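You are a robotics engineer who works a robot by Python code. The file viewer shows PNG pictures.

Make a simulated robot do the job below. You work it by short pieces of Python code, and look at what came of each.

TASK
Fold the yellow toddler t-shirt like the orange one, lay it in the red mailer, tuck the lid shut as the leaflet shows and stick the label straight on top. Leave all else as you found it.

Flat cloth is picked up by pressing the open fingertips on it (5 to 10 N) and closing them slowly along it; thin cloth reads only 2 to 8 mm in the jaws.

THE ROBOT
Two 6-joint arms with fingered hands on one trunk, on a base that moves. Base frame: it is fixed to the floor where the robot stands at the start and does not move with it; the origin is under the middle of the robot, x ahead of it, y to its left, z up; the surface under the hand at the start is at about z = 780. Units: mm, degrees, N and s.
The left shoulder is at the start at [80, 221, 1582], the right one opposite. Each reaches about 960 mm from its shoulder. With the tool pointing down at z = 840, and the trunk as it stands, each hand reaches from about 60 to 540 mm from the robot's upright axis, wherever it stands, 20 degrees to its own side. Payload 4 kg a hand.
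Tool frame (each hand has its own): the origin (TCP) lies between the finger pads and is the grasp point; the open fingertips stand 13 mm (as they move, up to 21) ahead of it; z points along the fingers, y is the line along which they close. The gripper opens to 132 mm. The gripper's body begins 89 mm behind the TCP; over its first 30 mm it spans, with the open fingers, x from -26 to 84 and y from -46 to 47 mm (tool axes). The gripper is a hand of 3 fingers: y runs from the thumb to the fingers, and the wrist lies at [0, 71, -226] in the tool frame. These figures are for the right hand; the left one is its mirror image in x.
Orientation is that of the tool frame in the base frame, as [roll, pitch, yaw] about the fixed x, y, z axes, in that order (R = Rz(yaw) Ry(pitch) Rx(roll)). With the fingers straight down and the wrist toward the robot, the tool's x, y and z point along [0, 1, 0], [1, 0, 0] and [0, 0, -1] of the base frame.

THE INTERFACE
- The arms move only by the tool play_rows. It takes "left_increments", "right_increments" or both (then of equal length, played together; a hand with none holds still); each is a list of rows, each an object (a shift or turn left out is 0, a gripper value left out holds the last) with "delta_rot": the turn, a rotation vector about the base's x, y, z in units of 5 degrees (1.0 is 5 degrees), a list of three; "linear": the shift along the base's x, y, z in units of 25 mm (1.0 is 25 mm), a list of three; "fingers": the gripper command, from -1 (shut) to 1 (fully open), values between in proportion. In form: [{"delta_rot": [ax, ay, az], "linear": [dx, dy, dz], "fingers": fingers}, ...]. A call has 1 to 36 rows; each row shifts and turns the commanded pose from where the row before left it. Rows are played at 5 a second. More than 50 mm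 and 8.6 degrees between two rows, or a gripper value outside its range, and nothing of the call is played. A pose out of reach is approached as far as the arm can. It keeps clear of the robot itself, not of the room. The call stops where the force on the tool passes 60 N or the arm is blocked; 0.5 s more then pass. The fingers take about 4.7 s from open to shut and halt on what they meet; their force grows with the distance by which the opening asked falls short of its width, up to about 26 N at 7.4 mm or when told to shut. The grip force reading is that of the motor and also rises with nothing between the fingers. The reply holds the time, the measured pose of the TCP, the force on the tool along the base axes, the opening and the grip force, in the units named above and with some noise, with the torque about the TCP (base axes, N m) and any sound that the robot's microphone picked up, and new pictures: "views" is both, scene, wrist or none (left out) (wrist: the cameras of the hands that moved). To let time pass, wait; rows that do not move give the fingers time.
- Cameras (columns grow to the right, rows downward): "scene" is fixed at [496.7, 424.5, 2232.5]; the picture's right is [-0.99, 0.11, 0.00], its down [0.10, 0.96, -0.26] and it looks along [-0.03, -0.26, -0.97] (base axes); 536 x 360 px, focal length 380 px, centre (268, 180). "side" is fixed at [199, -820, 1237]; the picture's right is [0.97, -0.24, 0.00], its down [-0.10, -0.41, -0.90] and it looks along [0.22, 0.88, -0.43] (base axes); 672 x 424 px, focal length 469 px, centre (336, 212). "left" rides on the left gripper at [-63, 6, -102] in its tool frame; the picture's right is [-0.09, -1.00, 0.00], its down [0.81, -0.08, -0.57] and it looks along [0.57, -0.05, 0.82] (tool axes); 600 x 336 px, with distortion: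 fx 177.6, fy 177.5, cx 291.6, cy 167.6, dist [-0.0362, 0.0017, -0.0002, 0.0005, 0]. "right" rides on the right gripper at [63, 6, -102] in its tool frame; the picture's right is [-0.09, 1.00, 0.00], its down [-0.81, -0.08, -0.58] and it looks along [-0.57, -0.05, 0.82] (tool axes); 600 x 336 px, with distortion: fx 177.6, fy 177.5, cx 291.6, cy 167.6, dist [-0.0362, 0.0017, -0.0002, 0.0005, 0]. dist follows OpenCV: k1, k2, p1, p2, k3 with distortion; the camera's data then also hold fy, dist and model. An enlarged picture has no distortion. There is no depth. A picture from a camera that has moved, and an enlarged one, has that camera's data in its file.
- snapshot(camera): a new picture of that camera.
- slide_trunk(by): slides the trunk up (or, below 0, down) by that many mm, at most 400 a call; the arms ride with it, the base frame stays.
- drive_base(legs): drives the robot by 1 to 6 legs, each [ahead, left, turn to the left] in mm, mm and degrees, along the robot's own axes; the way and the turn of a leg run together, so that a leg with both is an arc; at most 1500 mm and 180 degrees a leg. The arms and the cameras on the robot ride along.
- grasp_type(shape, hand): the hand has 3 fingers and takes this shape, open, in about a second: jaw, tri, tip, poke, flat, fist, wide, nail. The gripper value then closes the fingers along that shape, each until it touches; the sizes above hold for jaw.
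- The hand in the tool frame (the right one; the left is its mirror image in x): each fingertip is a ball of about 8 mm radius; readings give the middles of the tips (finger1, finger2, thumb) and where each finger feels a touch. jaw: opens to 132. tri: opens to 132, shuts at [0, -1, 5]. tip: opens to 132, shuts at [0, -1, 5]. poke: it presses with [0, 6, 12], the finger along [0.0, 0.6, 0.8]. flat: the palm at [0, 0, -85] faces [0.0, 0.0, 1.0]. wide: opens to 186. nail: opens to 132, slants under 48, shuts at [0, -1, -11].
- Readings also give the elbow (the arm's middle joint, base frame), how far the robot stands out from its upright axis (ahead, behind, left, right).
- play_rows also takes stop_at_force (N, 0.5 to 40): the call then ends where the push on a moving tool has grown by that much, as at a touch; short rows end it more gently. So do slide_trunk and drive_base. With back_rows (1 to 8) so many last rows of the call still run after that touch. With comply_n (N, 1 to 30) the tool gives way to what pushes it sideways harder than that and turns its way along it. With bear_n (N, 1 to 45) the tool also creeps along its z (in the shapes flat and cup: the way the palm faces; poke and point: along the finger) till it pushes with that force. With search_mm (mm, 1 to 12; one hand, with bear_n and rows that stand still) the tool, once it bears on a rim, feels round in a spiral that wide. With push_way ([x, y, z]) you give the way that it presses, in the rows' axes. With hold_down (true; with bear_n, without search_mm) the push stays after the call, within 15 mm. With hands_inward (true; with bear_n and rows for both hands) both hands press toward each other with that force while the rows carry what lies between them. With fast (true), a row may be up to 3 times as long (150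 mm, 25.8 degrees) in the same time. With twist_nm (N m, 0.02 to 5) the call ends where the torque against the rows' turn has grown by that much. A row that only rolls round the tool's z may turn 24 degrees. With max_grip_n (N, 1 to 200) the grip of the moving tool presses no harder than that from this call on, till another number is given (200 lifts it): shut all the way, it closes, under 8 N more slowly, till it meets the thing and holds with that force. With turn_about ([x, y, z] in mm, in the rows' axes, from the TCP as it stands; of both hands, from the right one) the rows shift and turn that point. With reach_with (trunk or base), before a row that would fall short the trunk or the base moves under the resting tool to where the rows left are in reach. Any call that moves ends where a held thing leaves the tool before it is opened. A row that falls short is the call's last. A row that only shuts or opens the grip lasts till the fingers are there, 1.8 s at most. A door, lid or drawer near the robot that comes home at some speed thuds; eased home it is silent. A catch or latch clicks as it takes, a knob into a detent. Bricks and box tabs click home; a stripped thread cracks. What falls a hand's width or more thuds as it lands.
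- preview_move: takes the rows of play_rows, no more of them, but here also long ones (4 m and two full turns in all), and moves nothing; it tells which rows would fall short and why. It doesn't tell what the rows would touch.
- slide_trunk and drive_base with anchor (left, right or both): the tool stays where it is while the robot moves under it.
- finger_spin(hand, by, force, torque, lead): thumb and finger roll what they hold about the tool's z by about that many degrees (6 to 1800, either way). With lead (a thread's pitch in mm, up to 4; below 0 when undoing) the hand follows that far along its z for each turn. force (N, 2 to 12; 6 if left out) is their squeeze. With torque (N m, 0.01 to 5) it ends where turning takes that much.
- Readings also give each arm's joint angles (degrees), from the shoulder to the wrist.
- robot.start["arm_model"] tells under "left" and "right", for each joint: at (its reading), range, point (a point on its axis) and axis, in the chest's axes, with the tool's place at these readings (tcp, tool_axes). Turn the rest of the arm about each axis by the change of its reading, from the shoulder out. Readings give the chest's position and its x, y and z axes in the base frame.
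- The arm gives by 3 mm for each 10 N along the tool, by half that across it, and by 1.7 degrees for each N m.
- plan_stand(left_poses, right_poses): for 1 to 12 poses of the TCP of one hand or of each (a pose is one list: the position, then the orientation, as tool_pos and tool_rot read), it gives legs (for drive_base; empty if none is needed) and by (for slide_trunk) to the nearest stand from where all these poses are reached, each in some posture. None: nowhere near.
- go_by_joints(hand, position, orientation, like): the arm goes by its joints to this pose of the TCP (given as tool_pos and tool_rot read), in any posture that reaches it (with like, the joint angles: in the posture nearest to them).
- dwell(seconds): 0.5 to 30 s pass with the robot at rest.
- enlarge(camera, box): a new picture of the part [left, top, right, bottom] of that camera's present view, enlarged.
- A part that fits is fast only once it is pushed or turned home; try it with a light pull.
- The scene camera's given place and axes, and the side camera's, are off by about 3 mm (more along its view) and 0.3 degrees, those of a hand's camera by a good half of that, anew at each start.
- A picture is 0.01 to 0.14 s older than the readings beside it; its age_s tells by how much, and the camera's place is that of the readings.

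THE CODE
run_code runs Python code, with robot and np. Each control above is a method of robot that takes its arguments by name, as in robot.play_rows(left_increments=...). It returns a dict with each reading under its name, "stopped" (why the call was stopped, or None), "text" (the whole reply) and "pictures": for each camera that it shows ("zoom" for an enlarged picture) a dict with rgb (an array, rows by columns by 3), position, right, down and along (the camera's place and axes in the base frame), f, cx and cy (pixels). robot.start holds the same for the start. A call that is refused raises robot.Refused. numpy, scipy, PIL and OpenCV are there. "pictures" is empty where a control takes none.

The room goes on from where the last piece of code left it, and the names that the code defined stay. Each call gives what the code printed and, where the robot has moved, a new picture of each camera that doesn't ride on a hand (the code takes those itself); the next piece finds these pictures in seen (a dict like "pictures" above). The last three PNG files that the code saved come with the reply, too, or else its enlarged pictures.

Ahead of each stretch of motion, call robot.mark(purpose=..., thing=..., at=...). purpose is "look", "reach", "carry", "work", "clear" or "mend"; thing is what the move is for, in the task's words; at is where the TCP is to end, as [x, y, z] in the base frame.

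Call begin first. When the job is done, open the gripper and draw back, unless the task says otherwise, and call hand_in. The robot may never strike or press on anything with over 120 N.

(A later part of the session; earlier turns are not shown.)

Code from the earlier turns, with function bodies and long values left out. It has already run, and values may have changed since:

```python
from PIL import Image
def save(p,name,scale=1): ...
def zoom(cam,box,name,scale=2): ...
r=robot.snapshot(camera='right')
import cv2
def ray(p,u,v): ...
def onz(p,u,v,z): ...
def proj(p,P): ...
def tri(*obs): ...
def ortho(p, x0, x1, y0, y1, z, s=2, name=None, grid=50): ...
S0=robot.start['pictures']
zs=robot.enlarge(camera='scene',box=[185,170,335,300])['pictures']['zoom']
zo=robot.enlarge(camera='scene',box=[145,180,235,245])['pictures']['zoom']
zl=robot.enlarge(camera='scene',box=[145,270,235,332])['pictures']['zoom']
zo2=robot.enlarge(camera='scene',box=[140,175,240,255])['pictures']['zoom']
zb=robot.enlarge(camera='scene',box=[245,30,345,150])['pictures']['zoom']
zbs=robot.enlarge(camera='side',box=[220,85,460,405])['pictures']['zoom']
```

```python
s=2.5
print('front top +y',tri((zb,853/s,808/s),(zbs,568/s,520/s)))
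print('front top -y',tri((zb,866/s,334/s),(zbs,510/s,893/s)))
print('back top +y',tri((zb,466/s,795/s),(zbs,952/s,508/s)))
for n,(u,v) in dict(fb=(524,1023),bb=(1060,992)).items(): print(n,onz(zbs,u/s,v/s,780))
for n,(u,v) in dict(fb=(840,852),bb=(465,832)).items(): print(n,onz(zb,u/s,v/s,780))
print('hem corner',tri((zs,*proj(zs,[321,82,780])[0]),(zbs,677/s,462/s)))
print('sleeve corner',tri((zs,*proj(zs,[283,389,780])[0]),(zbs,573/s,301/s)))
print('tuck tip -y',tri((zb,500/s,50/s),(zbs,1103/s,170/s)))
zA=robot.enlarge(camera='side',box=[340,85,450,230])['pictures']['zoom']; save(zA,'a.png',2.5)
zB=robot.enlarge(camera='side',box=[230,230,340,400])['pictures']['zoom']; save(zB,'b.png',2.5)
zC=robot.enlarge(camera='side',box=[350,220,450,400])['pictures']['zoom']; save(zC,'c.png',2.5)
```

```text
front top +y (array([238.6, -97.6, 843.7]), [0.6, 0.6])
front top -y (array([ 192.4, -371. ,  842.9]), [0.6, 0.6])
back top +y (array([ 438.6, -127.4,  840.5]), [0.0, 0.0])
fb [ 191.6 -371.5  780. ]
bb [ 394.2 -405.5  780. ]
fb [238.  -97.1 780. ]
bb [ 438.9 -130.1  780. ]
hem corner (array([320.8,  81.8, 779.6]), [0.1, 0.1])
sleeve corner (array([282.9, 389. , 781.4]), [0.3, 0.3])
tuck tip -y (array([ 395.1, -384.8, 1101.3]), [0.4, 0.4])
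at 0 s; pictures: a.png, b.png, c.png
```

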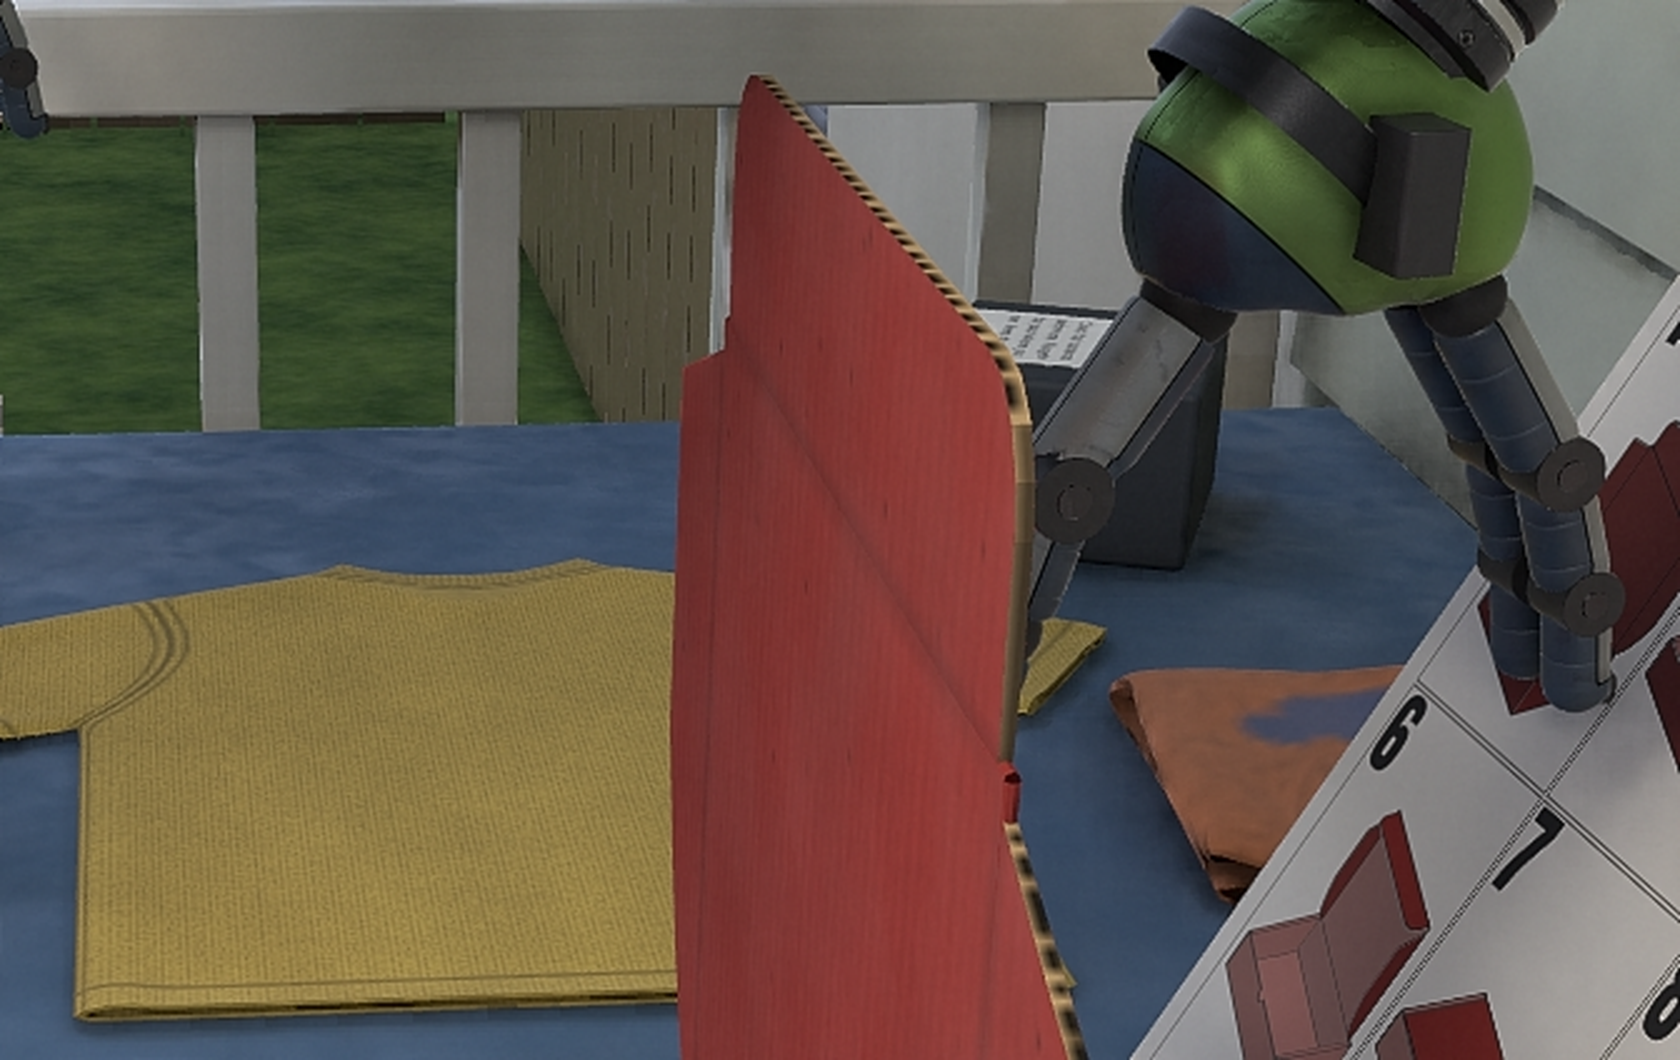

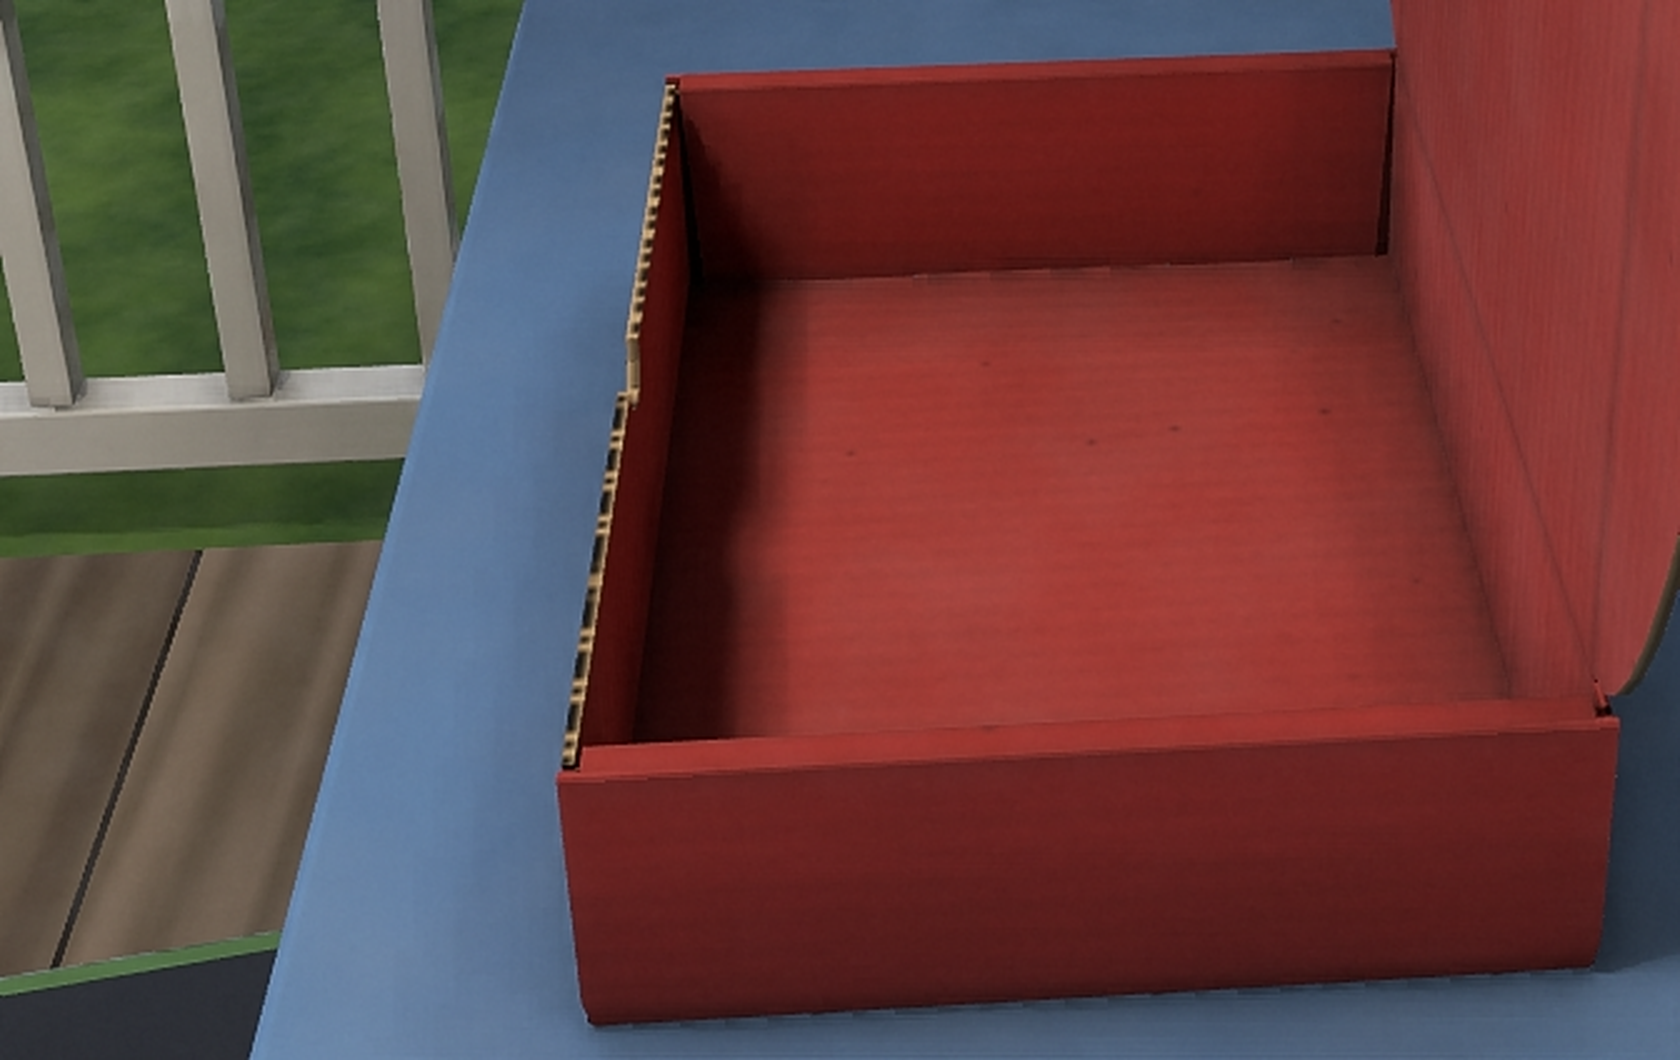

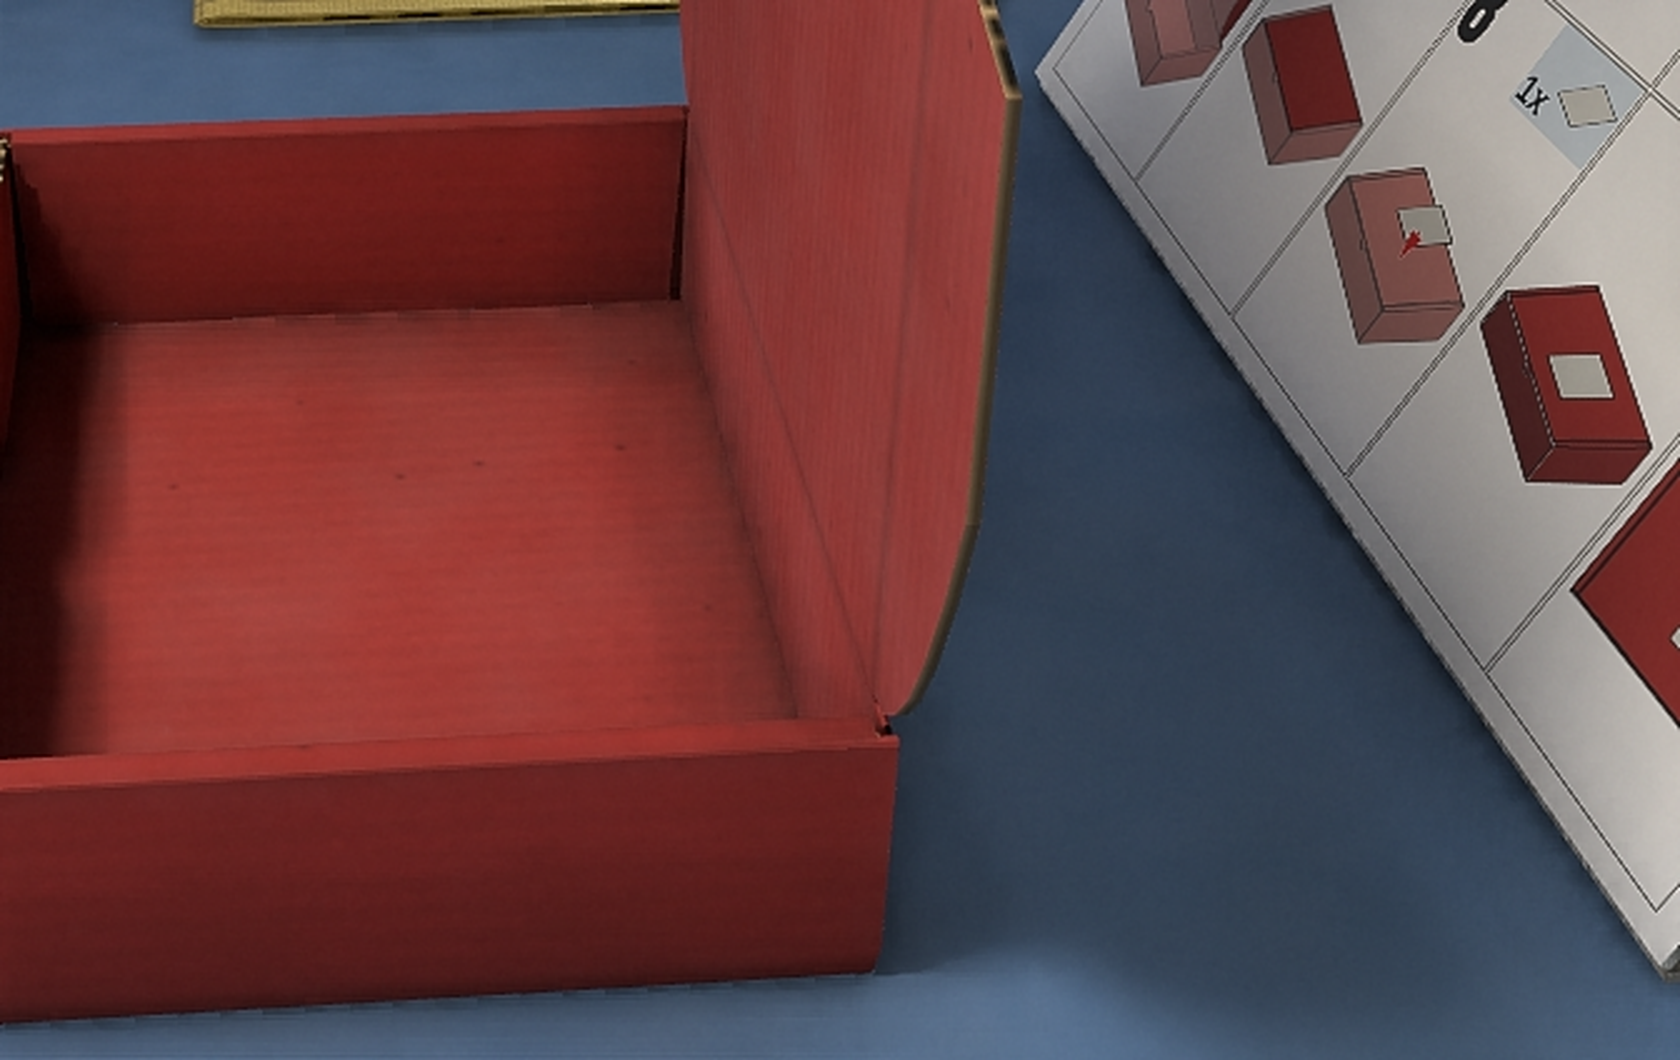

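```python
from scipy.spatial.transform import Rotation as Rot
zL=robot.enlarge(camera='side',box=[425,95,672,395])['pictures']['zoom']
# leaflet corners in zL
src=np.float32([[461,14],[700,118],[487,411],[335,194]])
zF=robot.enlarge(camera='side',box=[510,280,600,365])['pictures']['zoom']; save(zF,'a.png',2)
# leaflet plane from scene+side
s=1
zc=robot.enlarge(camera='scene',box=[160,20,340,180])['pictures']['zoom']
zL=robot.enlarge(camera='side',box=[430,95,672,395])['pictures']['zoom']
A,e=tri((zc,102,283),(zL,461,14));print(A,e)
B,e=tri((zc,222,333),(zL,335,194));print(B,e)
C,e=tri((zc,225,118),(zL,487,411));print(C,e)
ex=(C-B)/np.linalg.norm(C-B); ey=(A-B); ey-=ex*(ey@ex); H=np.linalg.norm(ey); ey/=H; W=np.linalg.norm(C-B); print(W,H)
def plane(p,O,ex,ey,a0,a1,b0,b1,s,name):
    aa,bb=np.meshgrid(np.arange(a0,a1,1/s),np.arange(b1,b0,-1/s))
    P=O+aa[...,None]*ex+bb[...,None]*ey
    uv=proj(p,P.reshape(-1,3)).reshape(aa.shape+(2,)).astype(np.float32)
    im=cv2.remap(np.ascontiguousarray(p['rgb']).astype(np.uint8),uv[...,0],uv[...,1],cv2.INTER_CUBIC)
    if name: Image.fromarray(im).save(name)
    return im
plane(zL,B,ex,ey,-5,W+5,-5,H+5,3,'b.png')
r=robot.snapshot(camera='left'); save(r['pictures']['left'],'c.png',2)
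```

```text
[ 753.1  -44.9 1042.1] [0.5, 0.5]
[602.3 -30.9 782.8] [0.1, 0.1]
[ 559.9 -453.3  784.8] [2.9, 2.9]
424.48708485984275 300.3838019148275
at 0 s; pictures: a.png, b.png, c.png
```

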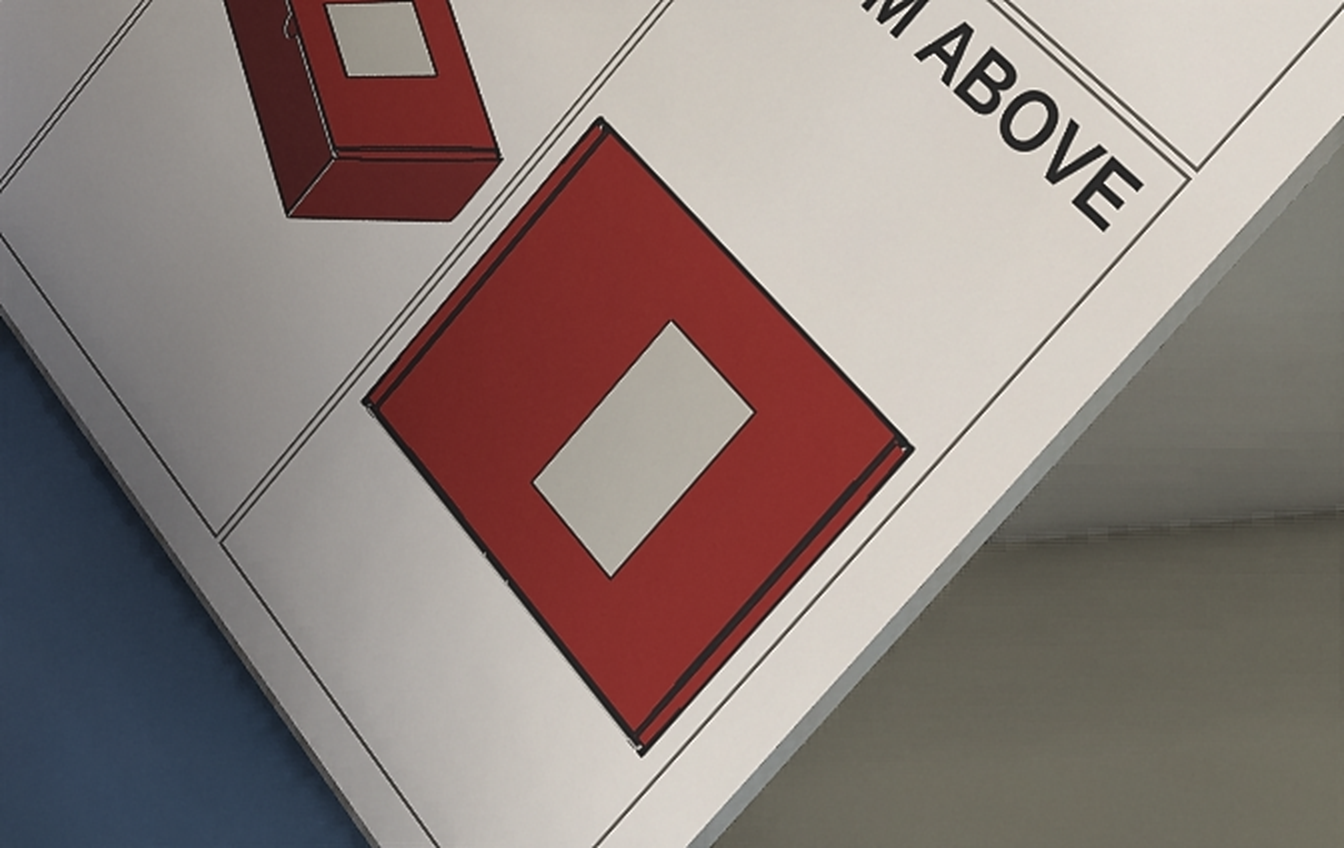

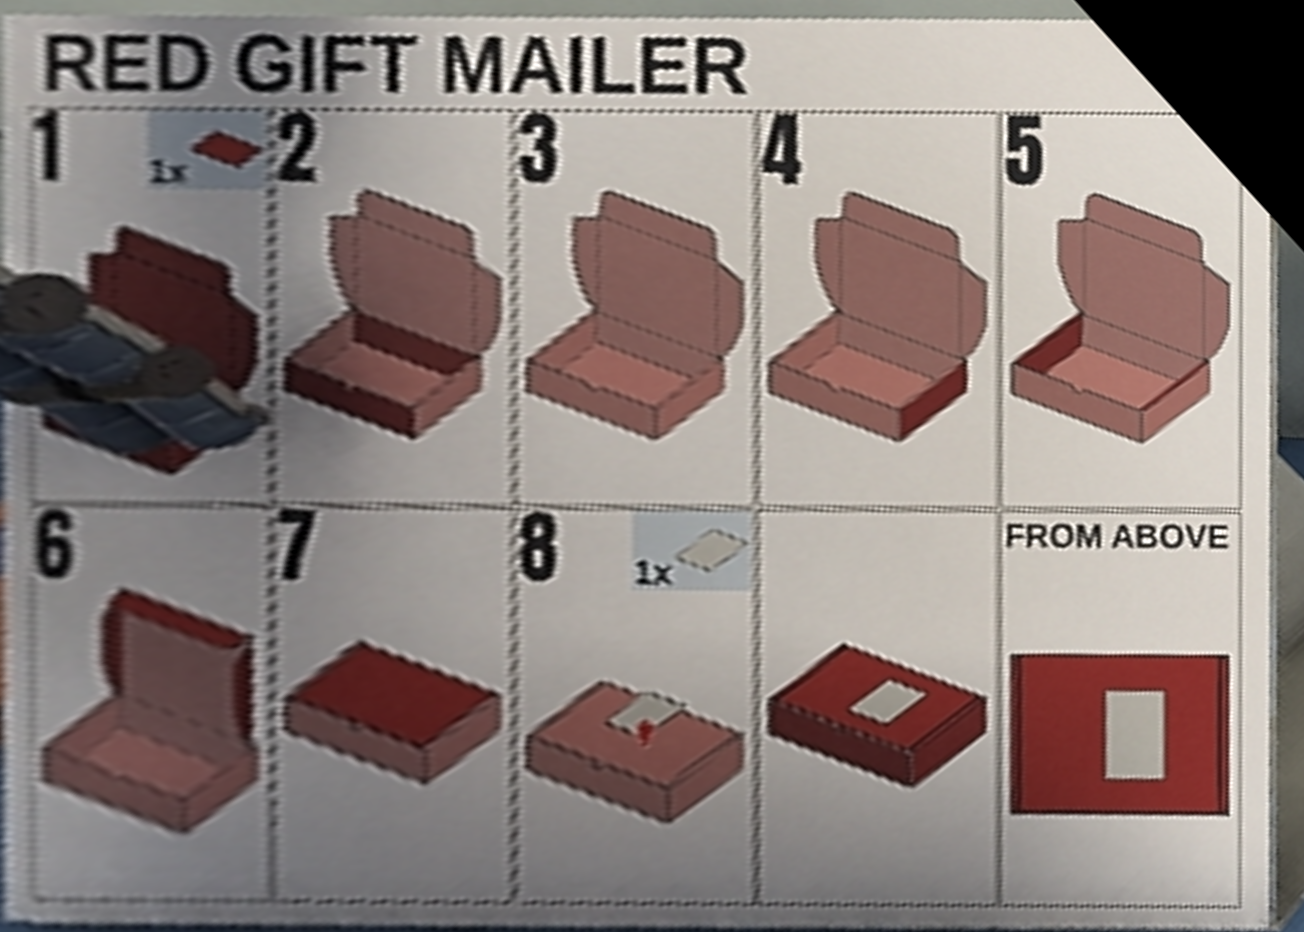

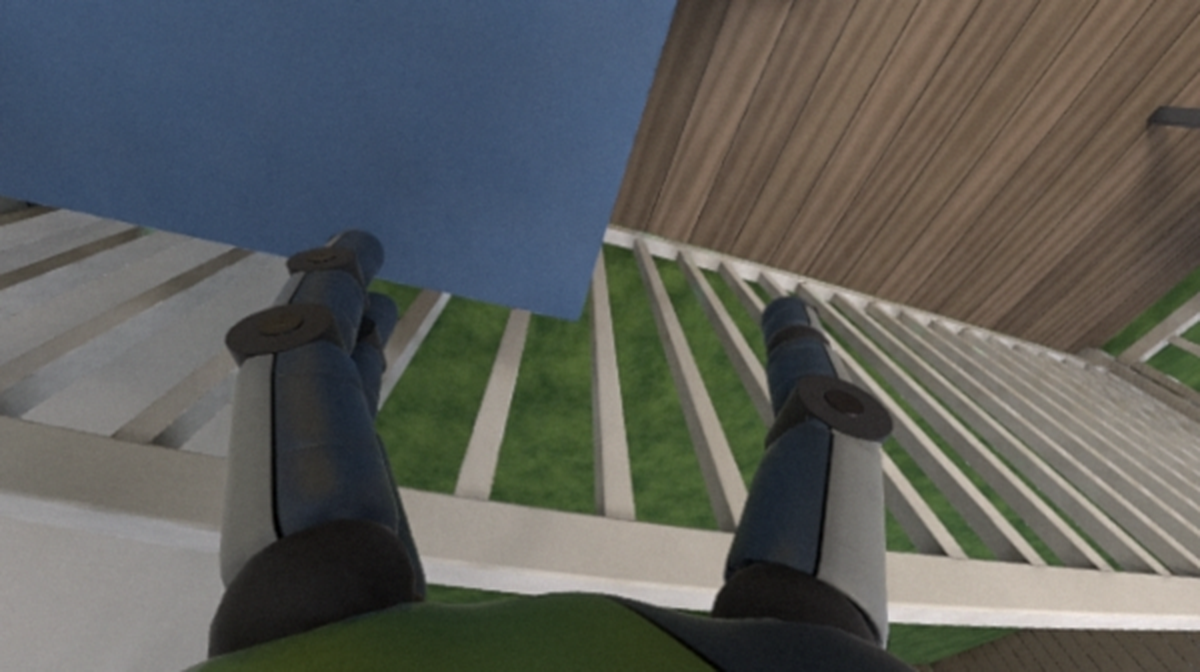

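```python
# label place on leaflet via homography
Hm=cv2.getPerspectiveTransform(np.float32([[601,118],[913,449],[642,755],[363,402]]),np.float32([[0,205],[278,205],[278,0],[0,0]]))
q=cv2.perspectiveTransform(np.float32([[[671,320],[756,411],[611,578],[532,483]]]),Hm)[0]; print(q,q.mean(0))
AM=robot.start['arm_model']
from scipy.optimize import least_squares
IDX=[0,1,3,4,5,6]
def chest(st):
    return np.array(st['chest position'],float),np.array(st['chest axes'],float).T
def fk_c(hand,q,pts=False):
    m=AM[hand]; R=np.eye(3); t=np.zeros(3); P=[]
    for i in range(7):
        p=np.array(m['point'][i]); P.append(R@p+t)
        a=np.array(m['axis'][i],float)
        if np.linalg.norm(a)<.5: continue
        Ri=Rot.from_rotvec(a/np.linalg.norm(a)*np.radians(q[i]-m['at'][i])).as_matrix()
        t=R@(p-Ri@p)+t; R=R@Ri
    T=R@np.array(m['tcp'])+t; RT=R@np.array(m['tool_axes']).T
    return (T,RT,P) if pts else (T,RT)
def fk(hand,q,ch):
    T,RT,P=fk_c(hand,q,True); c,C=ch
    return c+C@T,C@RT,[c+C@p for p in P]
def ik(hand,pos,R,ch,q0):
    c,C=ch; p=C.T@(np.array(pos)-c); Rc=C.T@R
    rng=np.array(AM[hand]['range'])[IDX]
    def full(x):
        q=np.zeros(7); q[IDX]=x; return q
    def f(x):
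        T,RT=fk_c(hand,full(x)); return np.r_[T-p,Rot.from_matrix(RT@Rc.T).as_rotvec()*300]
    x0=np.clip(np.array(q0,float)[IDX],rng[:,0]+.01,rng[:,1]-.01)
    r=least_squares(f,x0,bounds=(rng[:,0],rng[:,1]),xtol=1e-5,ftol=1e-5,max_nfev=60)
    return full(r.x),float(np.linalg.norm(r.fun))
def RPY(r): return Rot.from_euler('xyz',r,degrees=True).as_matrix()
st=robot.start
for h in ('left','right'):
    T,R,P=fk(h,st[h+'_joint angles'],chest(st)); print(T,Rot.from_matrix(R).as_euler('xyz',degrees=True),np.array(P))
print(st['text'][:200])
zr=robot.enlarge(camera='scene',box=[120,290,380,360])['pictures']['zoom']; save(zr,'a.png',2.5)
zr2=robot.enlarge(camera='scene',box=[320,100,470,260])['pictures']['zoom']; save(zr2,'b.png',2)
zr3=robot.enlarge(camera='side',box=[380,105,470,175])['pictures']['zoom']; save(zr3,'c.png',2)
```

```text
[[120.5 159.1]
 [196.  160.1]
 [196.2  45.8]
 [120.8  45.4]] [158.4 102.6]
[309.5 577.3 952. ] [179.9  -0.1  90.1] [[  80.1  220.9 1685.6]
 [  80.   220.9 1582. ]
 [  97.1  241.1 1472.6]
 [ 160.6  316.5 1226.3]
 [ 230.3  399.2 1185. ]
 [ 380.   577.1 1177.7]
 [ 335.   577.1 1124. ]]
[ 575.  -140.1  953.5] [179.9  -0.1  90. ] [[  80.1 -220.8 1685.5]
 [  80.  -220.8 1581.9]
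 [ 144.5 -211.6 1490.3]
 [ 325.7 -185.8 1298.2]
 [ 421.9 -172.1 1235.1]
 [ 645.4 -140.3 1179.2]
 [ 600.4 -140.3 1125.5]]
time_s: 0.0
left_tool_pos: [312.4, 578.1, 950.6]
left_tool_rot: [-179.9, 0.0, 90.0]
left_wrist_force: [0.0, 0.0, 0.0]
left_ft_torque: [0.0, 0.0, 0.0]
left_grip_width: 131.9
left_grasp_force: 0.0
left_
at 0 s; pictures: a.png, b.png, c.png
```

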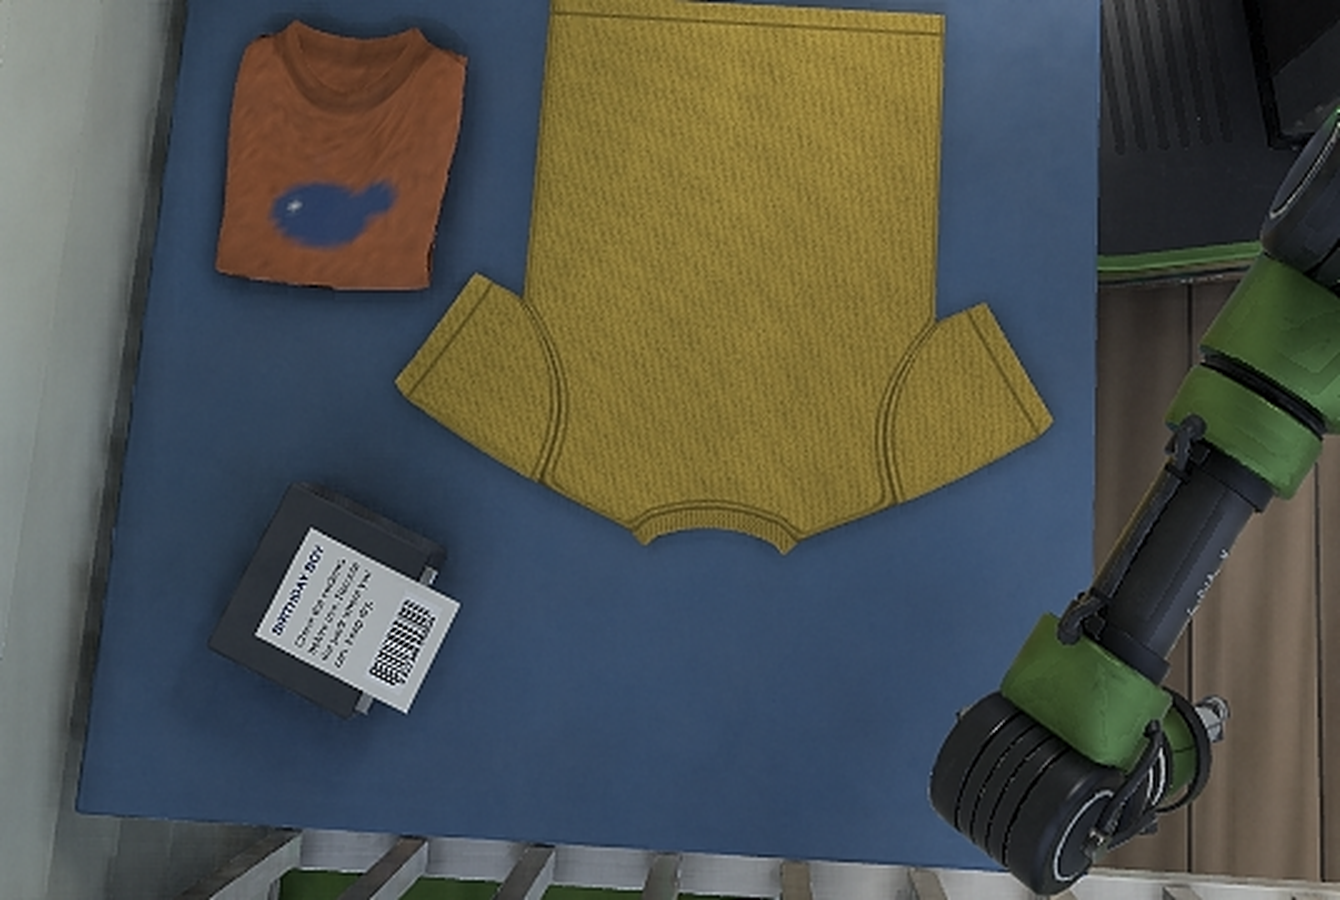

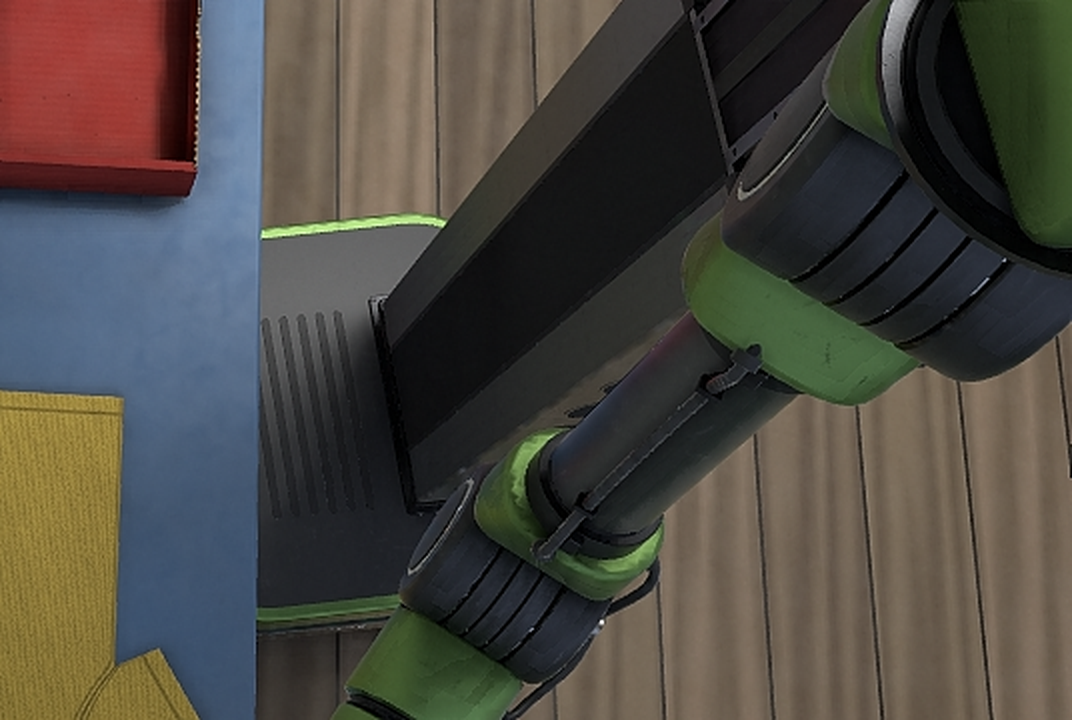

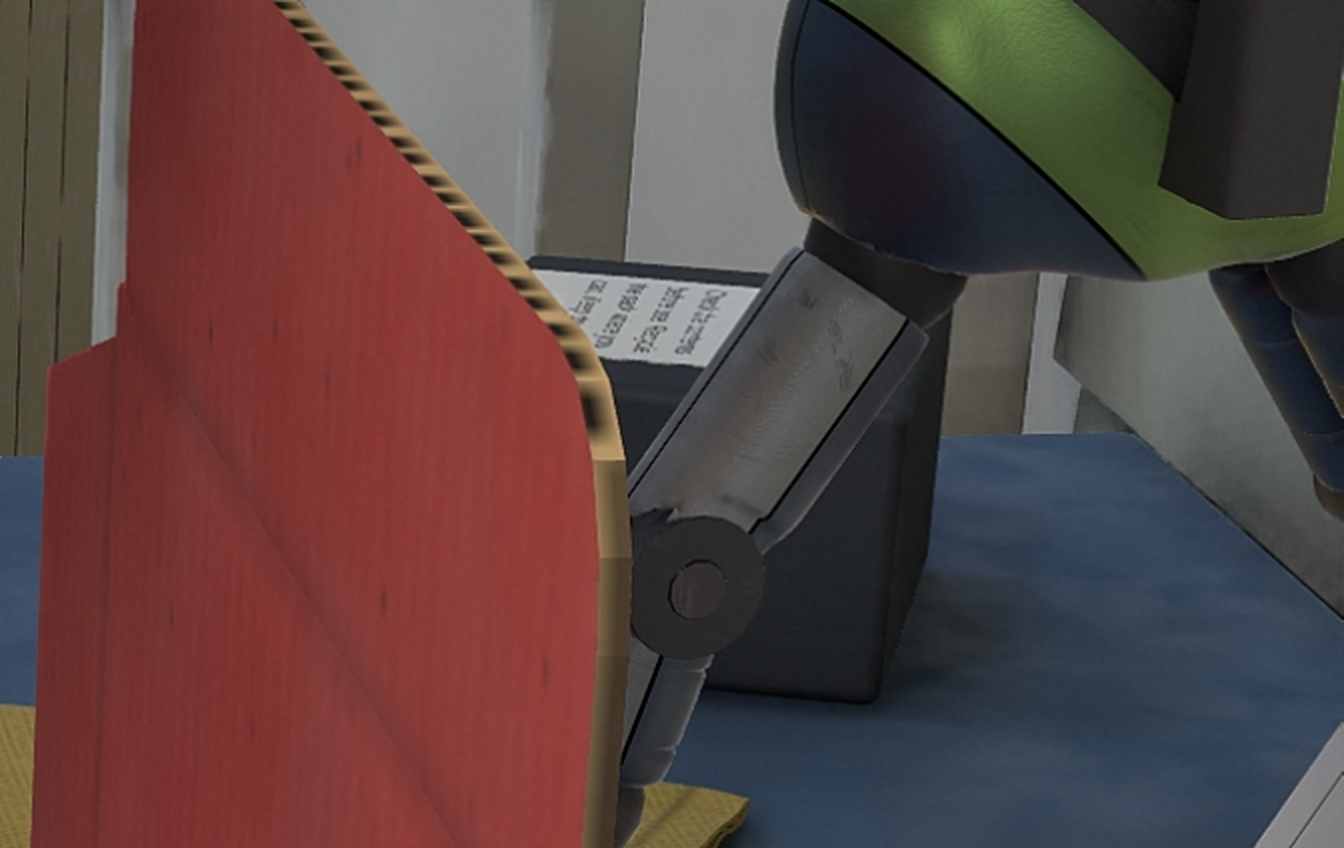

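```python
sc=S0['scene']; sd=S0['side']
print('table edge',onz(zr,1092/2.5,560/2.5,780),onz(zr,1098/2.5,10/2.5,780),onz(zb,965/2.5,600/2.5,780))
print('table left edge',onz(zr,78/2.5,810/2.5,780),onz(zr,1000/2.5,868/2.5,780))
print('col',[onz(zr2,385/2,300/2,z) for z in (200,250,300,350)],[onz(zr2,418/2,505/2,z) for z in (200,250,300,350)])
print('rail',[onz(sd,200,88,z) for z in (1000,1020,1040)])
O=np.array([469.5,57.5,0]); U=np.array([0.163,0.9866,0]); V=np.array([0.9866,-0.163,0]); Z=np.array([0,0,1.])
def SP(u,v,z): return O+u*U+v*V+z*Z
def chest_at(bx,by,hd,dz):
    C=Rot.from_euler('z',hd,degrees=True).as_matrix(); return np.array([bx,by,1581.8+dz])+C@np.array([6,3.4,0]),C
def TR(yaw,axis=None,ang=0):
    R=RPY([180,0,yaw])
    if axis is not None: R=Rot.from_rotvec(np.array(axis)*np.radians(ang)).as_matrix()@R
    return R
def segd(a,b,p):
    d=b-a; t=np.clip((p-a)@d/(d@d),0,1); return np.linalg.norm(p-(a+np.outer(t,d)),axis=1)
BX=np.array([0.9866,-0.163,0]); BY=np.array([0.163,0.9866,0])
lidpts=np.array([np.array([417,-267,0])+BY*b+Z*z for b in np.linspace(-190,190,20) for z in np.linspace(840,1101,12) if z<1045 or abs(b)<130])
def clear(P,T,pts):
    return min(segd(P[1],P[3],pts).min()-65,segd(P[3],P[5],pts).min()-55,segd(P[5],P[6],pts).min()-55,segd(P[6],(P[6]+T)/2,pts).min()-55)
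def chk(hand,poses,ch,q0,verbose=False):
    q=q0; worst=0; cl=1e9; Q=[]
    for p,R in poses:
        q,e=ik(hand,p,R,ch,q); worst=max(worst,e); T,_,P=fk(hand,q,ch); cl=min(cl,clear(P,T,lidpts)); Q.append(q)
        if verbose: print(p,q,round(e,1),P[3])
    return round(worst,1),round(cl),np.array(Q)
def arc(u,v0,vf,yaw,tilt,n=5):
    r=v0-vf; out=[]
    for t in np.linspace(0,1,n):
        out.append((SP(u,vf+r*np.cos(np.pi*t),793+0.8*abs(r)*np.sin(np.pi*t)),TR(yaw,U,-np.sign(r)*tilt*t)))
    return out
qL=st['left_joint angles']; qR=st['right_joint angles']
for bx,dz in ((60,-250),(120,-200),(120,-100),(120,0)):
    ch=chest_at(bx,270,-9.4,dz); print('---',bx,dz)
    for nm,h,u,v0,vf,tl,yaws in (('farL','left',290,215,80,50,(50,81,125,171)),('farR','right',25,130,80,50,(-9,36,81,125)),('nearL','left',290,-215,-80,15,(81,112,171,215)),('nearR','right',25,-130,-80,15,(-54,-9,36,81,125))):
        print(nm,[(y,)+chk(h,arc(u,v0,vf,y,tl),ch,qL if h=='left' else qR)[:2] for y in yaws])
```

```text
table edge [268.2 488.9 780. ] [203.4  90.8 780. ] [ 148.2 -237.3  780. ]
table left edge [987.2 578.1 780. ] [361.  681.9 780. ]
col [array([ -89.7, -143.5,  200. ]), array([ -75.3, -129.5,  250. ]), array([ -60.8, -115.6,  300. ]), array([ -46.4, -101.6,  350. ])] [array([-85.4, 115.5, 200. ]), array([-71. , 123.1, 250. ]), array([-56.7, 130.7, 300. ]), array([-42.4, 138.3, 350. ])]
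rail [array([ 150.8,  511.8, 1000. ]), array([ 154.9,  399.4, 1020. ]), array([ 158.9,  287. , 1040. ])]
--- 60 -250
farL [(50, 89.7, 365), (81, 93.7, 375), (125, 38.9, 376), (171, 0.0, 389)]
farR [(-9, 0.0, 30), (36, 28.4, 46), (81, 85.4, 83), (125, 65.8, 104)]
nearL [(81, 220.2, 347), (112, 167.1, 324), (171, 24.6, 383), (215, 0.3, 384)]
nearR [(-54, 0.0, 60), (-9, 0.0, 36), (36, 97.3, 79), (81, 184.2, 109), (125, 170.6, 74)]
--- 120 -200
farL [(50, 78.6, 355), (81, 84.7, 376), (125, 21.4, 384), (171, 0.0, 389)]
farR [(-9, 0.0, 32), (36, 15.6, 47), (81, 72.4, 80), (125, 57.7, 93)]
nearL [(81, 184.9, 348), (112, 133.3, 333), (171, 0.0, 388), (215, 4.3, 384)]
nearR [(-54, 0.0, 60), (-9, 0.0, 36), (36, 68.9, 75), (81, 147.7, 108), (125, 138.0, 78)]
--- 120 -100
farL [(50, 21.3, 353), (81, 23.3, 375), (125, 7.6, 386), (171, 0.0, 389)]
farR [(-9, 0.0, 36), (36, 0.0, 56), (81, 0.0, 89), (125, 0.0, 118)]
nearL [(81, 114.2, 371), (112, 73.0, 356), (171, 0.0, 388), (215, 3.6, 384)]
nearR [(-54, 0.0, 60), (-9, 0.0, 37), (36, 13.5, 52), (81, 80.6, 87), (125, 70.7, 103)]
--- 120 0
farL [(50, 76.6, 352), (81, 78.4, 376), (125, 64.6, 386), (171, 35.9, 389)]
farR [(-9, 0.0, 40), (36, 16.1, 63), (81, 30.6, 107), (125, 26.1, 118)]
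nearL [(81, 51.4, 371), (112, 26.0, 380), (171, 0.0, 388), (215, 265.9, 349)]
nearR [(-54, 0.0, 60), (-9, 0.0, 36), (36, 0.0, 55), (81, 0.0, 99), (125, 0.0, 118)]
at 0 s; pictures: none, as the robot has not moved
```

```python
def seed(hand,p,yaw,ch):
    q=np.array(st[hand+'_joint angles'])
    for y in np.linspace(90,yaw,8): q,e=ik(hand,p,TR(y),ch,q)
    return q
for bx,by,dz in ((60,270,-150),(100,260,-100),(100,260,-150),(130,260,-100),(130,260,-50)):
    ch=chest_at(bx,by,-9.4,dz); print('---',bx,by,dz)
    for nm,h,u,v0,vf,tl,yaws in (('farL','left',290,215,80,30,(225,240)),('farR','right',25,130,80,30,(-60,-75)),('nearL','left',290,-215,-80,40,(225,240)),('nearR','right',25,-130,-80,40,(-60,-75))):
        for y in yaws:
            A_=arc(u,v0,vf,y,tl); e,c,Q=chk(h,A_,ch,seed(h,A_[0][0],y,ch))
            print(nm,y,e,c,'J4',Q[:,3].round(),'J5',Q[:,4].round(),'J6',Q[:,5].round(),'J7',Q[:,6].round())
```

```text
--- 60 270 -150
farL 225 274.0 427 J4 [2. 2. 2. 2. 2.] J5 [ 45.  43.  51. 138. 164.] J6 [-31. -36. -40. -71. -76.] J7 [113. 115. 106.  -0. -18.]
farL 240 271.2 368 J4 [2. 2. 2. 2. 2.] J5 [29. 24. 22. 18. 22.] J6 [-22. -26. -25.  70.  78.] J7 [141. 146. 148. 160. 162.]
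farR -60 0.0 53 J4 [ 79.  91. 101. 104.  99.] J5 [24. 24. 24. 27. 41.] J6 [-55. -53. -45. -33. -18.] J7 [140. 139. 137. 132. 114.]
farR -75 1.8 67 J4 [ 81.  92. 101. 104.  98.] J5 [12. 11.  8.  4. -4.] J6 [-50. -47. -39. -26.  -9.] J7 [161. 161. 162. 165. 172.]
nearL 225 0.0 384 J4 [120. 130. 120.  92.  56.] J5 [14. 18. 20. 22. 23.] J6 [-38. -70. -92. -94. -84.] J7 [159. 156. 159. 158. 153.]
nearL 240 20.6 381 J4 [120. 131. 121.  94.  59.] J5 [ 8.  9. 11. 12. 13.] J6 [-36. -66. -89. -92. -82.] J7 [172. 172. 172. 171. 168.]
nearR -60 0.0 54 J4 [115. 116. 109.  94.  76.] J5 [18. 20. 22. 23. 25.] J6 [-48. -67. -81. -88. -89.] J7 [151. 153. 155. 156. 155.]
nearR -75 10.4 67 J4 [115. 117. 110.  96.  79.] J5 [ 6.  9. 11. 14. 16.] J6 [-44. -63. -78. -85. -87.] J7 [172. 172. 172. 171. 170.]
--- 100 260 -100
farL 225 241.5 411 J4 [2. 2. 2. 2. 2.] J5 [ 54.  53.  74. 153. 164.] J6 [-27. -31. -38. -72. -76.] J7 [103. 104.  78. -11. -19.]
farL 240 243.9 403 J4 [2. 2. 2. 2. 2.] J5 [ 39.  35.  55. 164. 164.] J6 [-16. -19. -12. -74. -80.] J7 [130. 135. 115.  -5.  -8.]
farR -60 0.0 52 J4 [77. 89. 97. 98. 91.] J5 [26. 25. 26. 31. 67.] J6 [-48. -45. -37. -23.  -9.] J7 [137. 137. 135. 127.  89.]
farR -75 2.2 65 J4 [78. 89. 97. 98. 90.] J5 [13. 10.  6. -2. 86.] J6 [-43. -39. -30. -16.   6.] J7 [160. 162. 165. 172.  84.]
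nearL 225 3.3 384 J4 [112. 125. 118.  92.  54.] J5 [ 6. 19. 20. 22. 23.] J6 [-26. -58. -83. -88. -78.] J7 [172. 155. 156. 155. 150.]
nearL 240 26.6 381 J4 [111. 125. 119.  93.  57.] J5 [ 9.  9. 10. 12. 14.] J6 [-25. -54. -80. -85. -76.] J7 [172. 172. 172. 170. 166.]
nearR -60 0.0 52 J4 [108. 111. 105.  91.  73.] J5 [16. 20. 22. 24. 25.] J6 [-36. -56. -72. -80. -82.] J7 [155. 153. 154. 154. 153.]
nearR -75 19.8 65 J4 [108. 111. 106.  93.  76.] J5 [ 8.  9. 11. 14. 16.] J6 [-34. -52. -68. -77. -79.] J7 [172. 172. 172. 171. 169.]
--- 100 260 -150
farL 225 282.8 429 J4 [2. 2. 2. 2. 2.] J5 [ 45.  43.  56. 146. 164.] J6 [-32. -38. -44. -79. -82.] J7 [113. 115. 100.  -9. -20.]
farL 240 278.8 379 J4 [2. 2. 2. 2. 2.] J5 [29. 24. 22. 27. 40.] J6 [-23. -28. -26.  79.  84.] J7 [141. 146. 148. 160. 161.]
farR -60 0.0 51 J4 [ 87.  98. 107. 108. 102.] J5 [23. 22. 22. 24. 36.] J6 [-56. -52. -44. -30. -14.] J7 [142. 141. 140. 136. 121.]
farR -75 11.2 64 J4 [ 88.  99. 107. 108. 102.] J5 [11.  9.  5. -2. -4.] J6 [-51. -47. -38. -24.  -8.] J7 [163. 164. 166. 172. 172.]
nearL 225 3.7 384 J4 [122. 133. 125. 100.  67.] J5 [ 6. 17. 20. 22. 22.] J6 [-32. -65. -91. -96. -87.] J7 [172. 157. 159. 158. 154.]
nearL 240 27.1 381 J4 [122. 134. 126. 101.  70.] J5 [ 9.  9. 11. 12. 13.] J6 [-31. -62. -88. -93. -85.] J7 [172. 172. 172. 172. 169.]
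nearR -60 0.0 52 J4 [118. 120. 114. 101.  84.] J5 [14. 18. 21. 23. 25.] J6 [-43. -63. -79. -87. -90.] J7 [158. 156. 157. 158. 157.]
nearR -75 21.4 65 J4 [118. 120. 115. 102.  86.] J5 [ 8. 10. 12. 14. 16.] J6 [-41. -60. -76. -85. -87.] J7 [172. 172. 172. 172. 172.]
--- 130 260 -100
farL 225 254.3 408 J4 [2. 2. 2. 2. 2.] J5 [ 54.  53.  82. 164. 164.] J6 [-27. -31. -42. -76. -80.] J7 [103. 104.  69. -16. -19.]
farL 240 261.9 375 J4 [2. 2. 2. 2. 2.] J5 [38. 32. 27. 37. 60.] J6 [-16. -19.  -4.  78.  82.] J7 [132. 138. 145. 160. 160.]
farR -60 0.0 52 J4 [ 82.  93. 101. 101.  94.] J5 [26. 25. 26. 31. 76.] J6 [-49. -45. -36. -21.  -7.] J7 [138. 137. 134. 127.  81.]
farR -75 5.1 65 J4 [ 83.  94. 101. 101.  93.] J5 [12. 10.  5. -2. 77.] J6 [-43. -39. -29. -15.   9.] J7 [161. 162. 166. 172.  93.]
nearL 225 18.2 384 J4 [112. 126. 121.  97.  62.] J5 [ 8. 15. 20. 22. 23.] J6 [-23. -53. -81. -88. -80.] J7 [172. 162. 157. 156. 152.]
nearL 240 37.5 381 J4 [112. 126. 122.  98.  65.] J5 [11. 10. 11. 12. 14.] J6 [-22. -51. -78. -85. -77.] J7 [172. 172. 172. 171. 168.]
nearR -60 0.0 52 J4 [109. 113. 108.  96.  79.] J5 [13. 19. 22. 24. 25.] J6 [-33. -53. -70. -80. -82.] J7 [161. 154. 154. 154. 154.]
nearR -75 23.9 64 J4 [109. 113. 110.  97.  81.] J5 [ 8. 10. 11. 14. 16.] J6 [-31. -50. -67. -76. -80.] J7 [172. 172. 172. 171. 170.]
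--- 130 260 -50
farL 225 216.6 398 J4 [2. 2. 2. 2. 2.] J5 [ 66.  68. 108. 164. 164.] J6 [-22. -25. -39. -70. -74.] J7 [ 91.  88.  40. -15. -18.]
farL 240 220.5 390 J4 [2. 2. 2. 2. 2.] J5 [ 59.  60. 164. 164. 164.] J6 [-11. -11. -32. -73. -77.] J7 [111. 110.   4.  -5.  -8.]
farR -60 0.0 55 J4 [70. 82. 90. 90. 81.] J5 [ 30.  30.  33.  47. 134.] J6 [-41. -37. -29. -15.  -9.] J7 [132. 131. 127. 111.  22.]
farR -75 5.6 67 J4 [72. 83. 90. 90. 80.] J5 [15. 12.  7. -2. 40.] J6 [-34. -30. -21.  -7.  13.] J7 [157. 159. 164. 172. 132.]
nearL 225 17.9 384 J4 [101. 117. 113.  87.  45.] J5 [ 9. 17. 20. 22. 24.] J6 [-17. -46. -73. -80. -69.] J7 [172. 159. 154. 153. 147.]
nearL 240 37.2 381 J4 [101. 117. 113.  89.  49.] J5 [12. 10. 10. 12. 14.] J6 [-16. -44. -70. -77. -67.] J7 [172. 172. 172. 170. 165.]
nearR -60 0.0 53 J4 [ 99. 103.  99.  85.  66.] J5 [16. 22. 23. 24. 26.] J6 [-26. -46. -63. -72. -74.] J7 [157. 151. 151. 151. 150.]
nearR -75 22.4 66 J4 [ 98. 103. 100.  87.  69.] J5 [ 9. 10. 11. 14. 17.] J6 [-24. -43. -59. -68. -71.] J7 [172. 172. 172. 169. 167.]
at 0 s; pictures: none, as the robot has not moved
```

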